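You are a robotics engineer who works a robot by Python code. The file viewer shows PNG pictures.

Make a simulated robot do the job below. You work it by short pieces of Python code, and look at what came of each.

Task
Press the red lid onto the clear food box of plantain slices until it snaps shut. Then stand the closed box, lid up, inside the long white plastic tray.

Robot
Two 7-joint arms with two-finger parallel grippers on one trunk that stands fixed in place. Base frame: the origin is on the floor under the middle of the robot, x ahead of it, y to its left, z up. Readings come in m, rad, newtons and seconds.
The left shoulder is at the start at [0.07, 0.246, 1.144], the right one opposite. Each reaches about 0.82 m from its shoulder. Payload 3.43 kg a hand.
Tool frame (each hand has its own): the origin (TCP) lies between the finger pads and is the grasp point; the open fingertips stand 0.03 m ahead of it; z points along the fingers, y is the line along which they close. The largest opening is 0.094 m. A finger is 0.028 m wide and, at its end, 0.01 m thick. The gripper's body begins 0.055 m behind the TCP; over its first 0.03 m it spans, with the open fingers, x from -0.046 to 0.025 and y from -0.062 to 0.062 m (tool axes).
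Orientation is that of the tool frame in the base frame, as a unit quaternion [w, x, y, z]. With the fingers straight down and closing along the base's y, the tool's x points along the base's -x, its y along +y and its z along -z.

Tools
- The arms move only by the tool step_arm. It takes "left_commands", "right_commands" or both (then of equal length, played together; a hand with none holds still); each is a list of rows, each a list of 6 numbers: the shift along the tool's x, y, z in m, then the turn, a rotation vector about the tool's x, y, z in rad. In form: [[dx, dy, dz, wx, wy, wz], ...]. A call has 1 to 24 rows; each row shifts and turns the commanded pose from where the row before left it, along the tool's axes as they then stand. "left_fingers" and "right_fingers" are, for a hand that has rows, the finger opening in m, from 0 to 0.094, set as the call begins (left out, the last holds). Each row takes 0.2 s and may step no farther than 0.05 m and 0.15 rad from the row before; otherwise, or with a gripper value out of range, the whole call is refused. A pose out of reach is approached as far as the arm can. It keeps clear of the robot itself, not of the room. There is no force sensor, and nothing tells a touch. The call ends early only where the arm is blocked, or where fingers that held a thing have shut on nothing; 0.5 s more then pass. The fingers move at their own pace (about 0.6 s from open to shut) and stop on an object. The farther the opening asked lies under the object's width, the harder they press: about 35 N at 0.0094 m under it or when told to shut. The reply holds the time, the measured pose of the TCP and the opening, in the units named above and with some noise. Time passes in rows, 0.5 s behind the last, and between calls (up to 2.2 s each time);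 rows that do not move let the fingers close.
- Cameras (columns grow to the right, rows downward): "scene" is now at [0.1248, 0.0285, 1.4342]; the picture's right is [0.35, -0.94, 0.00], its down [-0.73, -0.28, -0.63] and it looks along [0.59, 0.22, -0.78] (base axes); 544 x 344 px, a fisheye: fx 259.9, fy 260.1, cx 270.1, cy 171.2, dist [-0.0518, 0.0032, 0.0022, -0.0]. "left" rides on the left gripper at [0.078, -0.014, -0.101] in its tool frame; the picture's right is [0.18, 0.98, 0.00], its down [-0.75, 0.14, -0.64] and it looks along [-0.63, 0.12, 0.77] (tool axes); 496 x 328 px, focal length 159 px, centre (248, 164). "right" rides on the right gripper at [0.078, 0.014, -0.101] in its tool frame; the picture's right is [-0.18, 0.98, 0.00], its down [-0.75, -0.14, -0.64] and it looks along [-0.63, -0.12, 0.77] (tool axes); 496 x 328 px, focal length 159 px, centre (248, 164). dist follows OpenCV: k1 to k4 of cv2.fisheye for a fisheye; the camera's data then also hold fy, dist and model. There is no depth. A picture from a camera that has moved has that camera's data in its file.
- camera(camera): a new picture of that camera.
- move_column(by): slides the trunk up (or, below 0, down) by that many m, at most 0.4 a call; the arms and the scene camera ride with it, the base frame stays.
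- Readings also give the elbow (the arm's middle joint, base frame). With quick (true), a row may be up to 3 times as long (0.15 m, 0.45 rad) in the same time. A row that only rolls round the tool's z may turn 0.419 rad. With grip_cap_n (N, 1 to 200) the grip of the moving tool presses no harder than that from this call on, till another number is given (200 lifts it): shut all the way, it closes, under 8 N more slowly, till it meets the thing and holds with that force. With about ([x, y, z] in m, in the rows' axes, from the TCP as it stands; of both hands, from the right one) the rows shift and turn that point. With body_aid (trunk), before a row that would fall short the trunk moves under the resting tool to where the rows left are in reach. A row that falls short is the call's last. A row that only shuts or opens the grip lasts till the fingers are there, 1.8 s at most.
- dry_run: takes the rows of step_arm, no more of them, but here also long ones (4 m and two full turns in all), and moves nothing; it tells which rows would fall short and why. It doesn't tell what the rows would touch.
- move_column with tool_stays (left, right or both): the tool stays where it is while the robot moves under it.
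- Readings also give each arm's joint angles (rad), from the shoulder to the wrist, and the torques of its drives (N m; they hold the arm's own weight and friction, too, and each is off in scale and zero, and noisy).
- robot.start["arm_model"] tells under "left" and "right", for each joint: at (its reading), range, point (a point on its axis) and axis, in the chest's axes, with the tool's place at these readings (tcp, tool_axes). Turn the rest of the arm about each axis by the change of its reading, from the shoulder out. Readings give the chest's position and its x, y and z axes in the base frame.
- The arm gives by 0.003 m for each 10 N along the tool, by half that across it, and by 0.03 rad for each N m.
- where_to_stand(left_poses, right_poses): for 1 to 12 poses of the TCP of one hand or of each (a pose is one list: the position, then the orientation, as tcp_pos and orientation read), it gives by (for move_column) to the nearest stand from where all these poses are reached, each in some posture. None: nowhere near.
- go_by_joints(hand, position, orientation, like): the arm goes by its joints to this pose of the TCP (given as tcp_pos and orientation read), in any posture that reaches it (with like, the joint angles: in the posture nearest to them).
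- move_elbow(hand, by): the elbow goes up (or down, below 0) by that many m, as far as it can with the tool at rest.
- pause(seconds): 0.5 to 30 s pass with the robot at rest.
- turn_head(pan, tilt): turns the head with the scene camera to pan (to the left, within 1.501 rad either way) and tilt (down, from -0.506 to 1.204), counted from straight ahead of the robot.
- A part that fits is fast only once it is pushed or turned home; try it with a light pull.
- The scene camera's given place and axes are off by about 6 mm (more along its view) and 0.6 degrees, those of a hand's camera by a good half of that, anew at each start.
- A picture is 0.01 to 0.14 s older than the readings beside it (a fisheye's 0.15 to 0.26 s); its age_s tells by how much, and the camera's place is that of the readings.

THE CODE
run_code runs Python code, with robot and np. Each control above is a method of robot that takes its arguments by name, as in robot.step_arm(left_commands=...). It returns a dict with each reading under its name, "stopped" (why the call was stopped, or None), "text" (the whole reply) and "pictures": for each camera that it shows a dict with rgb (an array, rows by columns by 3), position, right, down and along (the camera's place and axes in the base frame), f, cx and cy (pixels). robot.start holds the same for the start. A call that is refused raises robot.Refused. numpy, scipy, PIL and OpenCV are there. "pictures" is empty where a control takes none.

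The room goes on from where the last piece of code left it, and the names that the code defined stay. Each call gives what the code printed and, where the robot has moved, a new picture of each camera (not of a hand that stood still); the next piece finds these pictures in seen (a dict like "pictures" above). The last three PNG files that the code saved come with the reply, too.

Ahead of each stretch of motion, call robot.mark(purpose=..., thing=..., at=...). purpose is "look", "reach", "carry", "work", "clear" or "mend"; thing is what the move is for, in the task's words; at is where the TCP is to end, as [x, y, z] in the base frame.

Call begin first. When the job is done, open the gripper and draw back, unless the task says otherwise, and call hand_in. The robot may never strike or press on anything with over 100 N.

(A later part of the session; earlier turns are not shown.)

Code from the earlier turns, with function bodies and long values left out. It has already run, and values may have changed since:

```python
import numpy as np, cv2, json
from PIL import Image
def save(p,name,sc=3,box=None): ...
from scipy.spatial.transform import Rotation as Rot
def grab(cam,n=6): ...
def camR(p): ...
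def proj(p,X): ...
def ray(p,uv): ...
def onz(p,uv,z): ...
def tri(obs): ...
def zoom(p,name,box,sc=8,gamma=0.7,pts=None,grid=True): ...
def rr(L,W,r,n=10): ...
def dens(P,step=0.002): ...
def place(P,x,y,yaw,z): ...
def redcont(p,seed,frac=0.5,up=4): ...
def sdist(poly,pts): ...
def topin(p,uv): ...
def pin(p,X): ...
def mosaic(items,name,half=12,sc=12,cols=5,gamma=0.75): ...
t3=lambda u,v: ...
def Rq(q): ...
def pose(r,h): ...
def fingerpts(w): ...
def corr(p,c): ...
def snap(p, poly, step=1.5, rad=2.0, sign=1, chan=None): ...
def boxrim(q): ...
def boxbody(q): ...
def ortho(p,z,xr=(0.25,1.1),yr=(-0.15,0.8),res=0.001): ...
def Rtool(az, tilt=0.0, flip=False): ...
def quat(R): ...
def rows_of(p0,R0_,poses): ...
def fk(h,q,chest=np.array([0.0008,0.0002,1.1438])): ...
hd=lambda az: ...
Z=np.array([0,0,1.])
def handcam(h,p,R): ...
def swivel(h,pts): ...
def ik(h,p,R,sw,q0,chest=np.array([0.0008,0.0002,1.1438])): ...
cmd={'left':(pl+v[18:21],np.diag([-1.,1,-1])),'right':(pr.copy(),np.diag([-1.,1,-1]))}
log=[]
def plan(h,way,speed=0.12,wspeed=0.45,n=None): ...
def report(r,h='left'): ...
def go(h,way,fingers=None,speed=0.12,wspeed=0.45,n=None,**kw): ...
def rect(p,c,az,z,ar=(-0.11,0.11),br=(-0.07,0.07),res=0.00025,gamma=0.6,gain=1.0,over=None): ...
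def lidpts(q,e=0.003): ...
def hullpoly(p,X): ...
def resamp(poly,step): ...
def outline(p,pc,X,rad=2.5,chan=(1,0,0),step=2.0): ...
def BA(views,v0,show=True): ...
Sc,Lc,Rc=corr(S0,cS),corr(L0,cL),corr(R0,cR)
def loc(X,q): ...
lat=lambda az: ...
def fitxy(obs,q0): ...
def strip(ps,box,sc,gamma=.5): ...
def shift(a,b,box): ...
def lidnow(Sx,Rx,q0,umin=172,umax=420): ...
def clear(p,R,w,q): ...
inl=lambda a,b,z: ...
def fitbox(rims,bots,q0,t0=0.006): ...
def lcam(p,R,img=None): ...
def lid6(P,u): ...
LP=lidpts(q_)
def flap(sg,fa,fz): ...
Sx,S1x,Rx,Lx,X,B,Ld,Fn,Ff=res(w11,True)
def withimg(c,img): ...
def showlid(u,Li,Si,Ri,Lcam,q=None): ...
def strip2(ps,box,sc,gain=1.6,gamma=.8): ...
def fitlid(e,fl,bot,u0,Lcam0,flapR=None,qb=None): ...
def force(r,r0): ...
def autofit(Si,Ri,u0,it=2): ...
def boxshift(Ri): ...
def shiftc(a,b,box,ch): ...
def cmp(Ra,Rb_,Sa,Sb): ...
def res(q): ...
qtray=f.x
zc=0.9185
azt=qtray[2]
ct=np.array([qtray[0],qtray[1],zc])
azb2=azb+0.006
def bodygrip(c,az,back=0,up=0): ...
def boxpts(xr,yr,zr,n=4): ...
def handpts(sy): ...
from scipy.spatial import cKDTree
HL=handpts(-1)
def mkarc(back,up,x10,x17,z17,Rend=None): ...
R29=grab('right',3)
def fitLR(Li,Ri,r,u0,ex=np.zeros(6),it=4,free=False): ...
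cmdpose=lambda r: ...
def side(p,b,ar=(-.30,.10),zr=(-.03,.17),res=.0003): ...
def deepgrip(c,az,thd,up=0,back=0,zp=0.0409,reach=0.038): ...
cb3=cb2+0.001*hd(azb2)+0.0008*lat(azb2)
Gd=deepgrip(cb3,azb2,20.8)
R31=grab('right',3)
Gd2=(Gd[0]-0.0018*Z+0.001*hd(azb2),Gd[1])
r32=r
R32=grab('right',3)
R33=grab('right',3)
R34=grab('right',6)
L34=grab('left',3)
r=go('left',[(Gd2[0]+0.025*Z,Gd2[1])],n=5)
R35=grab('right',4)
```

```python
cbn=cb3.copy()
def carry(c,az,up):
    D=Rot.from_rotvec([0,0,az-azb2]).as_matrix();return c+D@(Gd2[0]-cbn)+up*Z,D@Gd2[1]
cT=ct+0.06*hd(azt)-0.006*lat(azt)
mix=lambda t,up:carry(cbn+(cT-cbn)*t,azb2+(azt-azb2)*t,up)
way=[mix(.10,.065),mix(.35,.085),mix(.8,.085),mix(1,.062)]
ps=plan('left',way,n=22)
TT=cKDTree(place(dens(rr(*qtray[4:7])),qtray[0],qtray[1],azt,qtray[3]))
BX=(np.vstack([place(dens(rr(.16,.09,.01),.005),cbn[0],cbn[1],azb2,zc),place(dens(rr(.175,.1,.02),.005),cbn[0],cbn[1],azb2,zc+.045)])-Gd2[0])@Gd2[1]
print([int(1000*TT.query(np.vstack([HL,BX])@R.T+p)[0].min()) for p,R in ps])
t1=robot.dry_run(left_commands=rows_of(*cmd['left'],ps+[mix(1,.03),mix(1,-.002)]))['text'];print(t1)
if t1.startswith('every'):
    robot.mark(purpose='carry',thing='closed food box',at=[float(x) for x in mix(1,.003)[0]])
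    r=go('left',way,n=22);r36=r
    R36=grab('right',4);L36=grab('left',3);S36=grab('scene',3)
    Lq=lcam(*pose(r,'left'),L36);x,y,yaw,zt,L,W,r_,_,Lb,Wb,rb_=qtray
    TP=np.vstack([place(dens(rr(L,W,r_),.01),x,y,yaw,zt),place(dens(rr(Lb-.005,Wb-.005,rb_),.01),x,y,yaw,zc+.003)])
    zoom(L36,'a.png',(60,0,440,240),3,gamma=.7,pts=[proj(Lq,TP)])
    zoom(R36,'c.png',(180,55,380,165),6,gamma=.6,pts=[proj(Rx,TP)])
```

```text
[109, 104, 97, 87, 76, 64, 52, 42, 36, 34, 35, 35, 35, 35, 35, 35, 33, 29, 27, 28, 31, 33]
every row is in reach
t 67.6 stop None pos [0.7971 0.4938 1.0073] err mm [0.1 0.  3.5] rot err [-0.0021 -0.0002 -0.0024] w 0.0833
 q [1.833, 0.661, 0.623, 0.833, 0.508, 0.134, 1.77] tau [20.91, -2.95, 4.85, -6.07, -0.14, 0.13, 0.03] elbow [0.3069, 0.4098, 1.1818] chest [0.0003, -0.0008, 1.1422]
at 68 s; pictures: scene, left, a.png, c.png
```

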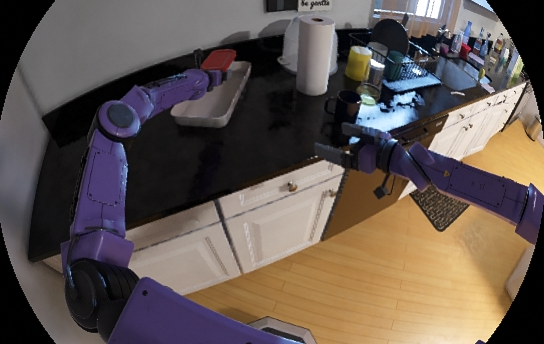

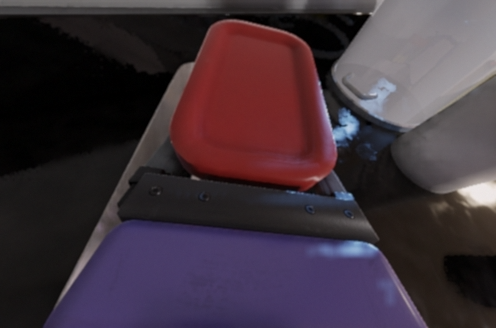

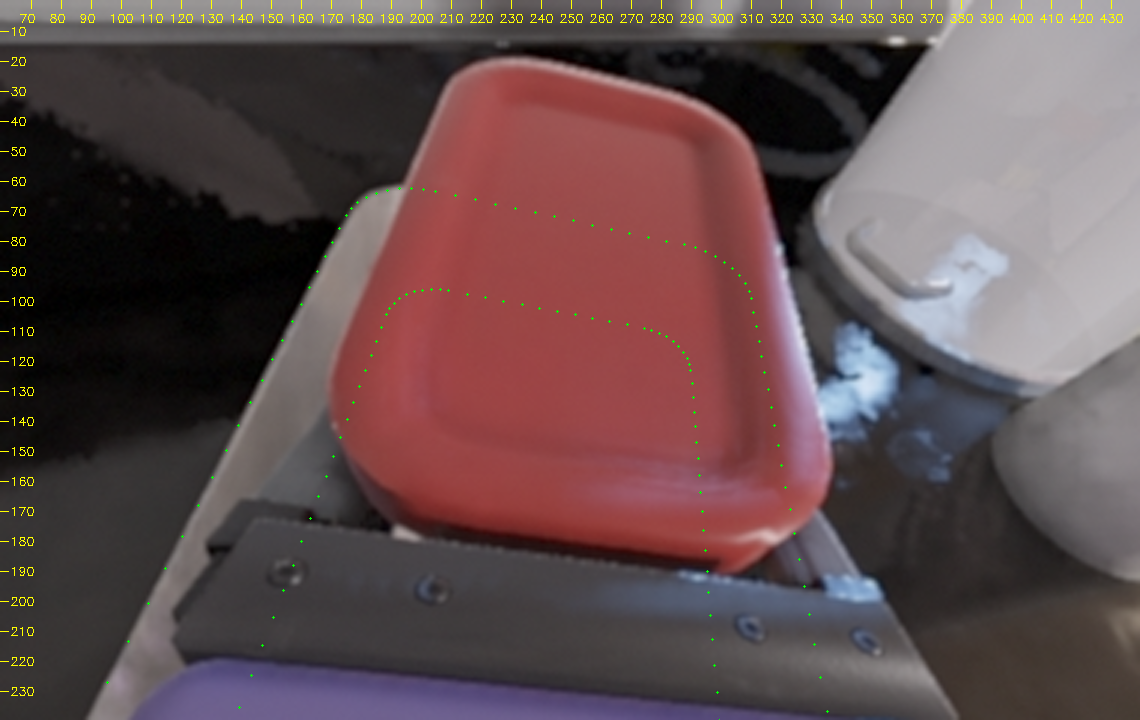

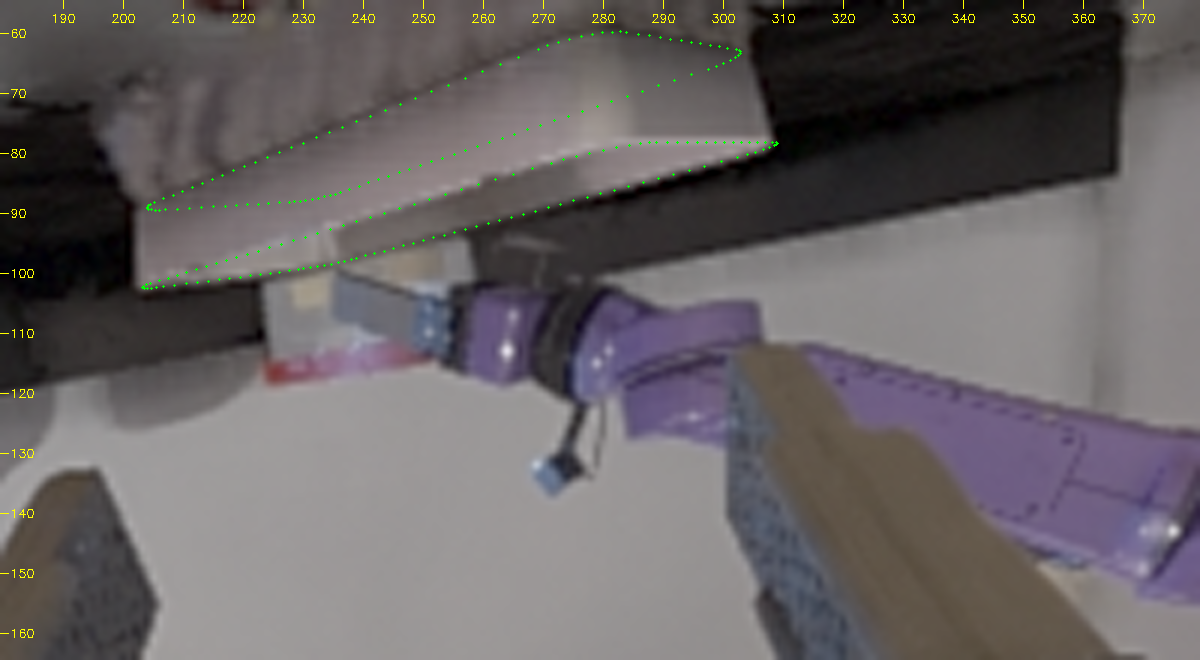

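```python
def sideT(p,b=0,ar=(-.30,.22),zr=(-.01,.20),res=.0004):
    A,Zz=np.meshgrid(np.arange(*ar,res),np.arange(zr[1],zr[0],-res));X=ct+A.reshape(-1,1)*hd(azt)+b*lat(azt)+Zz.reshape(-1,1)*Z
    uv=proj(Rx,X).reshape(*A.shape,2).astype('float32');im=(np.clip(cv2.remap(np.asarray(p['rgb'],'float32'),uv[...,0],uv[...,1],cv2.INTER_CUBIC)*1.5/255,0,1)**.7*255).astype('uint8')
    for g in range(int(ar[0]*1000),int(ar[1]*1000),20):
        cv2.putText(im,str(g),(int((g/1000-ar[0])/res)-10,12),0,.35,(255,255,0))
        for h in range(0,int(zr[1]*1000),10):cv2.circle(im,(int((g/1000-ar[0])/res),int((zr[1]-h/1000)/res)),1,(255,255,0) if h%50 else (0,255,0),-1)
    return im
Image.fromarray(sideT(R36,-.006)).save('c.png')
```

```text
at 68 s; pictures: c.png
```

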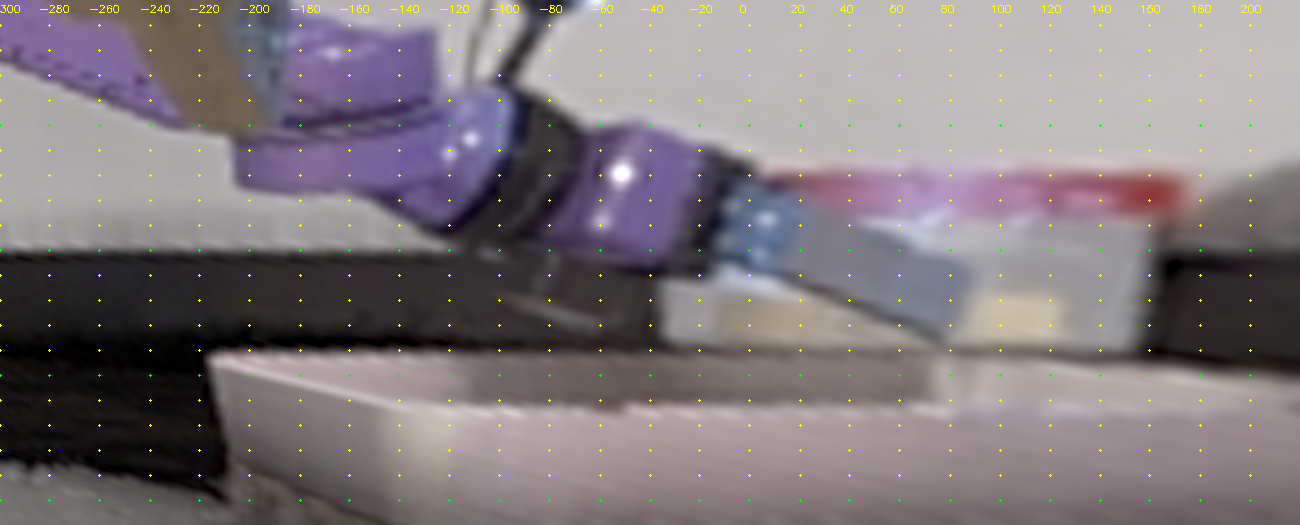

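```python
r=go('left',[mix(1,.001)],n=9);r37=r;print('F',force(r,r36))
R37=grab('right',4);L37=grab('left',3);S37=grab('scene',3)
print('lid far end in hand',shiftc(L36,L37,(205,12,260,35),(1,-1,0)),'tray',shiftc(S36,S37,(205,112,236,131),(.3,.6,.1)))
Image.fromarray(sideT(R37,-.006)).save('c.png')
```

```text
t 70.1 stop None pos [0.7958 0.4925 0.9478] err mm [-1.2 -1.3  5. ] rot err [ 0.0034 -0.0053  0.0011] w 0.0833
 q [1.571, 0.684, 0.958, 0.714, 0.248, 0.15, 1.782] tau [17.27, -0.23, 3.59, -3.5, 0.14, 0.07, 0.07] elbow [0.3085, 0.4095, 1.1294] chest [-0.0005, -0.0015, 1.1423]
F [29.231   6.3507 -3.1536]
lid far end in hand [-0.1  -0.46] tray [-0.07  0.36]
at 70 s; pictures: scene, left, c.png
```

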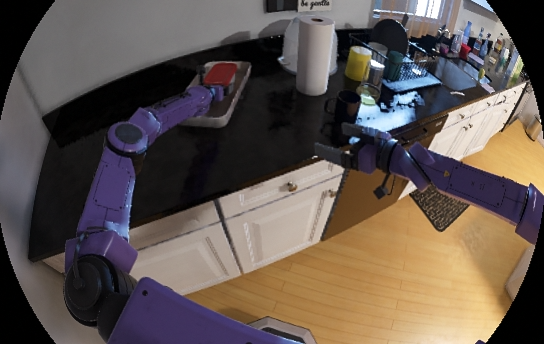

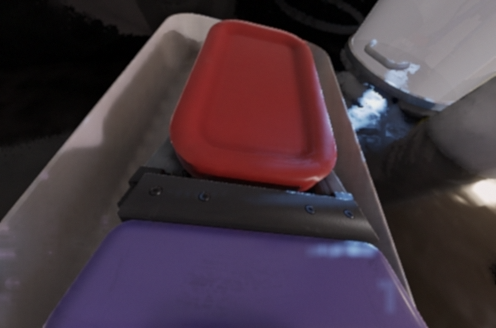

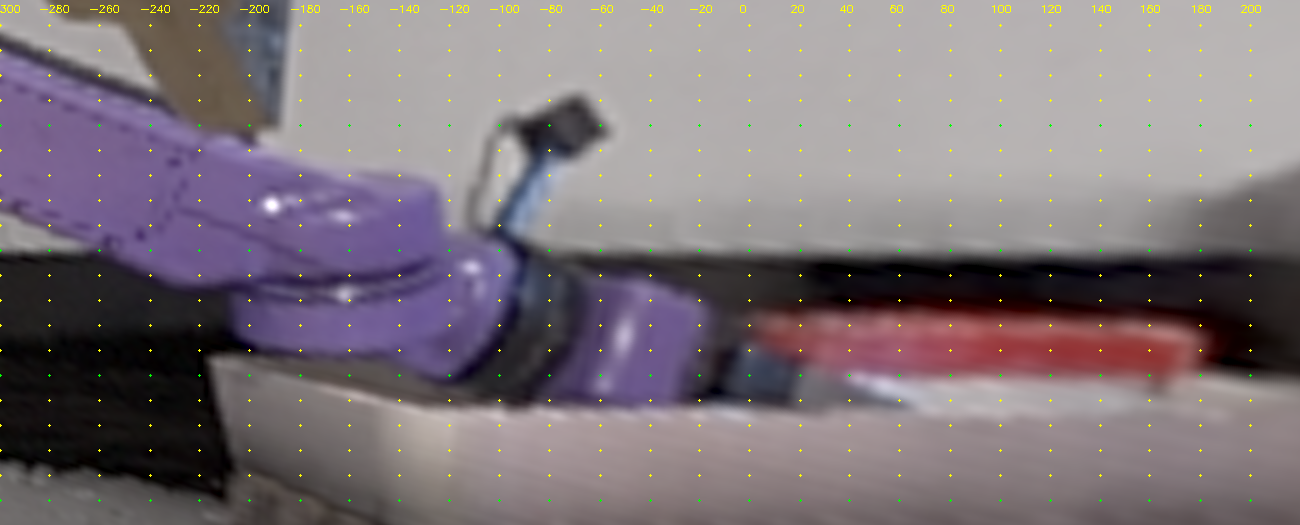

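```python
p,R=cmd['left'];p1=p+0.002*Z
A=p1-0.03*R[:,2];B=p1-0.066*R[:,2]+0.002*Z;C=B-0.03*hd(azt)+0.04*Z;D=B-0.11*hd(azt)+0.13*Z
keep=cmd['left'];cmd['left']=(p1,R);ps=[(p1,R)]*3+plan('left',[(A,R),(B,R),(C,R),(D,R)],n=14);cmd['left']=keep
rows=rows_of(*keep,ps);t1=robot.dry_run(left_commands=rows)['text'];print(t1)
if t1.startswith('every'):
    robot.mark(purpose='clear',thing='closed food box',at=[float(x) for x in D])
    r=robot.step_arm(left_commands=rows,left_fingers=0.094);cmd['left']=ps[-1];log.append((cmd['left'],r));report(r);r38=r
    R38=grab('right',6);L38=grab('left',4);S38=grab('scene',4)
    u=np.r_[cT[:2],0.9679+.004,azt,0,0];Lq=lcam(*pose(r,'left'),L38)
    zoom(S38,'b.png',(150,40,270,135),10,gamma=.7,pts=[proj(Sc,TP[:len(TP)//2]),proj(Sc,lid6(LP,u))])
    zoom(L38,'a.png',(130,0,370,160),5,gamma=.7,pts=[proj(Lq,TP[:len(TP)//2]),proj(Lq,lid6(LP,u))])
    Image.fromarray(sideT(R38,-.055)).save('c.png')
```

```text
every row is in reach
t 74.0 stop None pos [0.6287 0.459  1.1027] err mm [-0.1 -0.2  2.4] rot err [-0.0006  0.0016 -0.0012] w 0.0941
 q [2.536, 1.353, 0.583, 1.854, 0.473, 0.752, 1.009] tau [11.8, -9.47, 8.76, -1.46, -0.65, -0.31, -0.03] elbow [0.1354, 0.5241, 1.1946] chest [0.0002, -0.0009, 1.1423]
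at 74 s; pictures: scene, left, b.png, a.png, c.png
```

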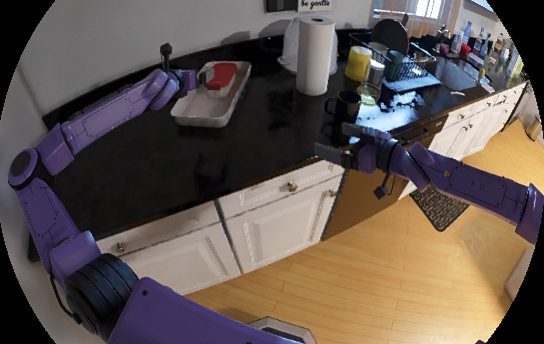

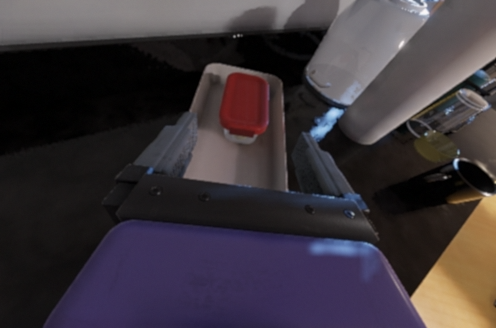

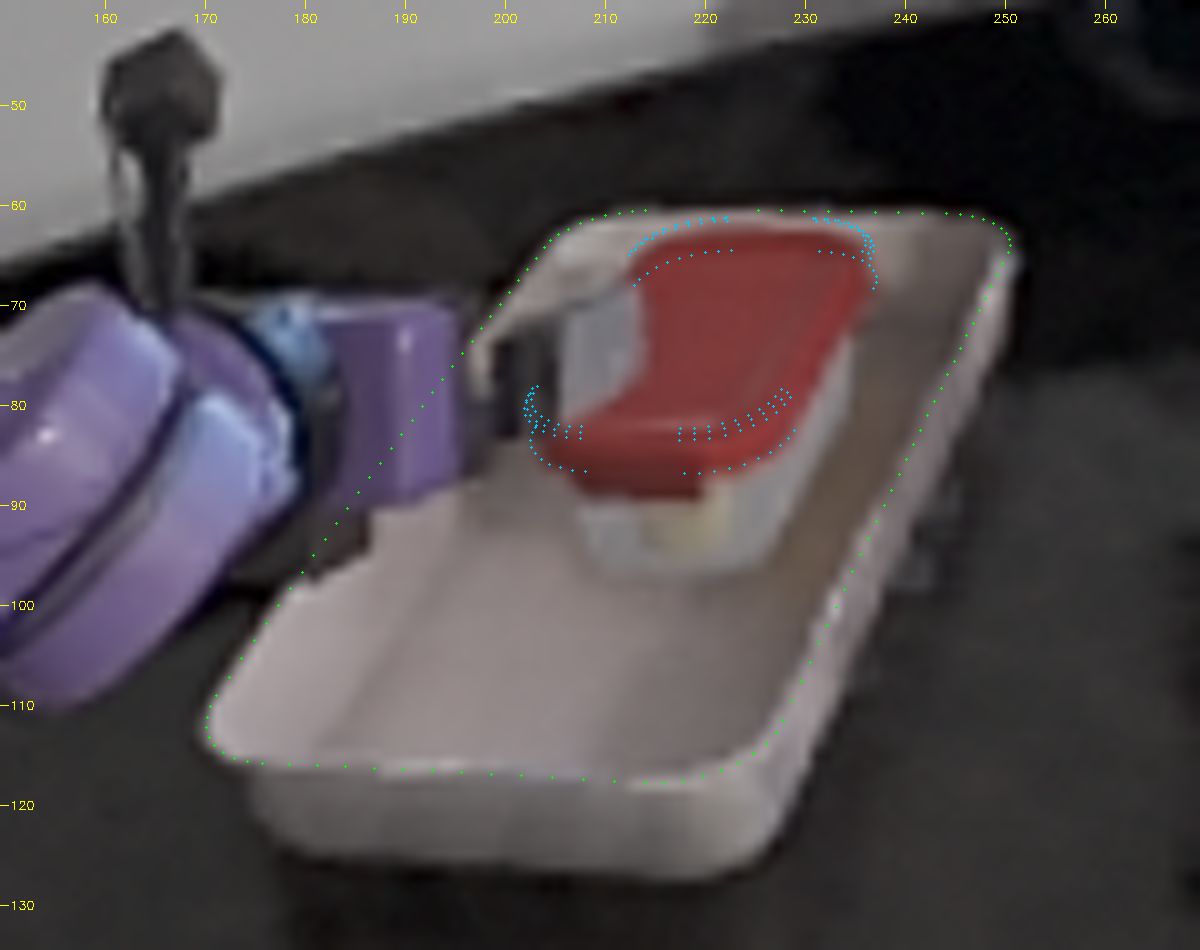

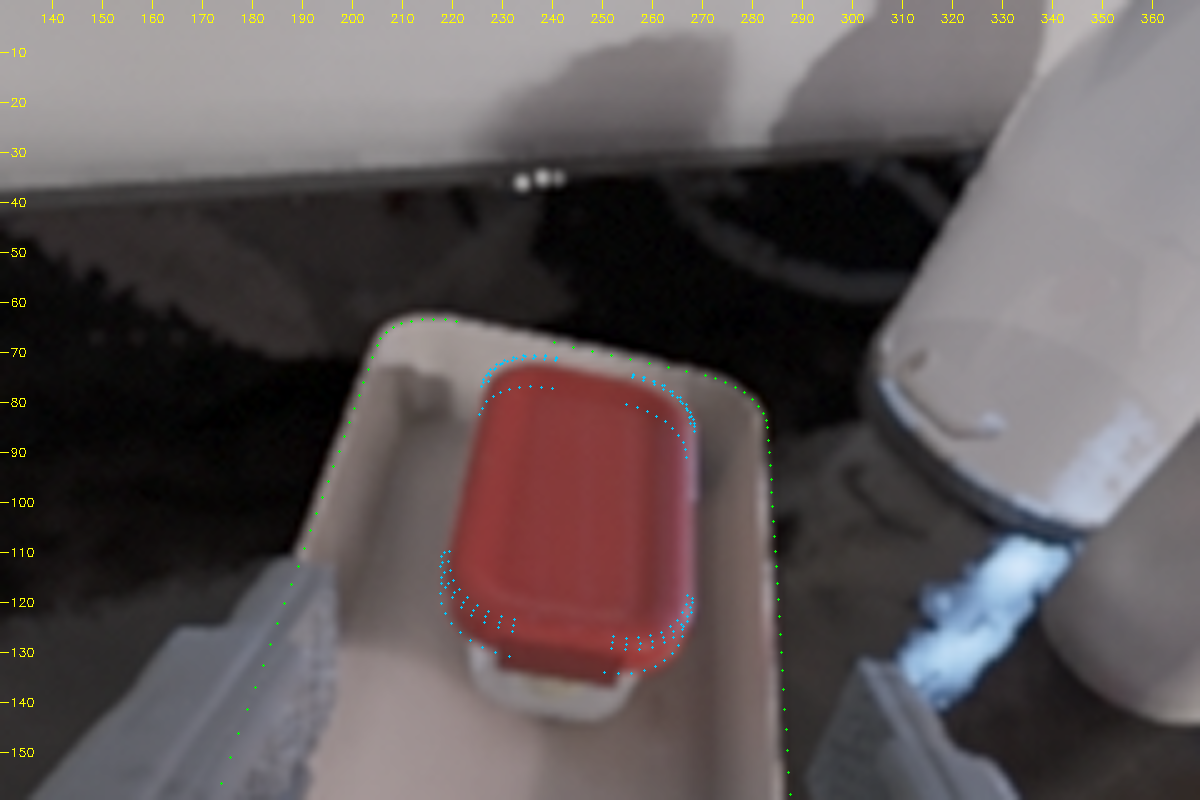

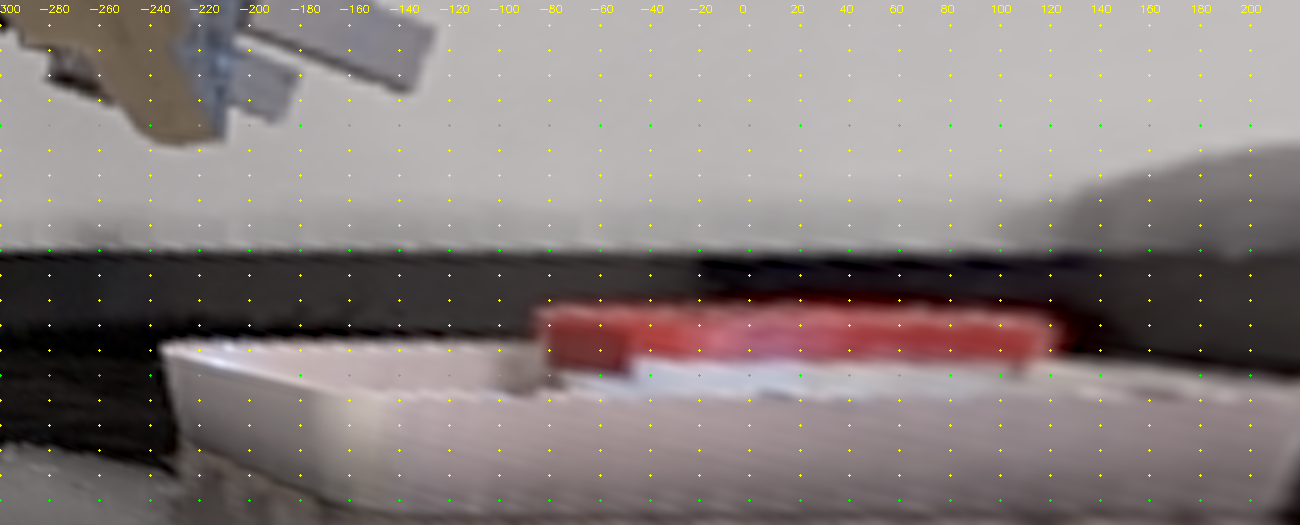

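Request:
hand_in()

```text
Handed in.
```

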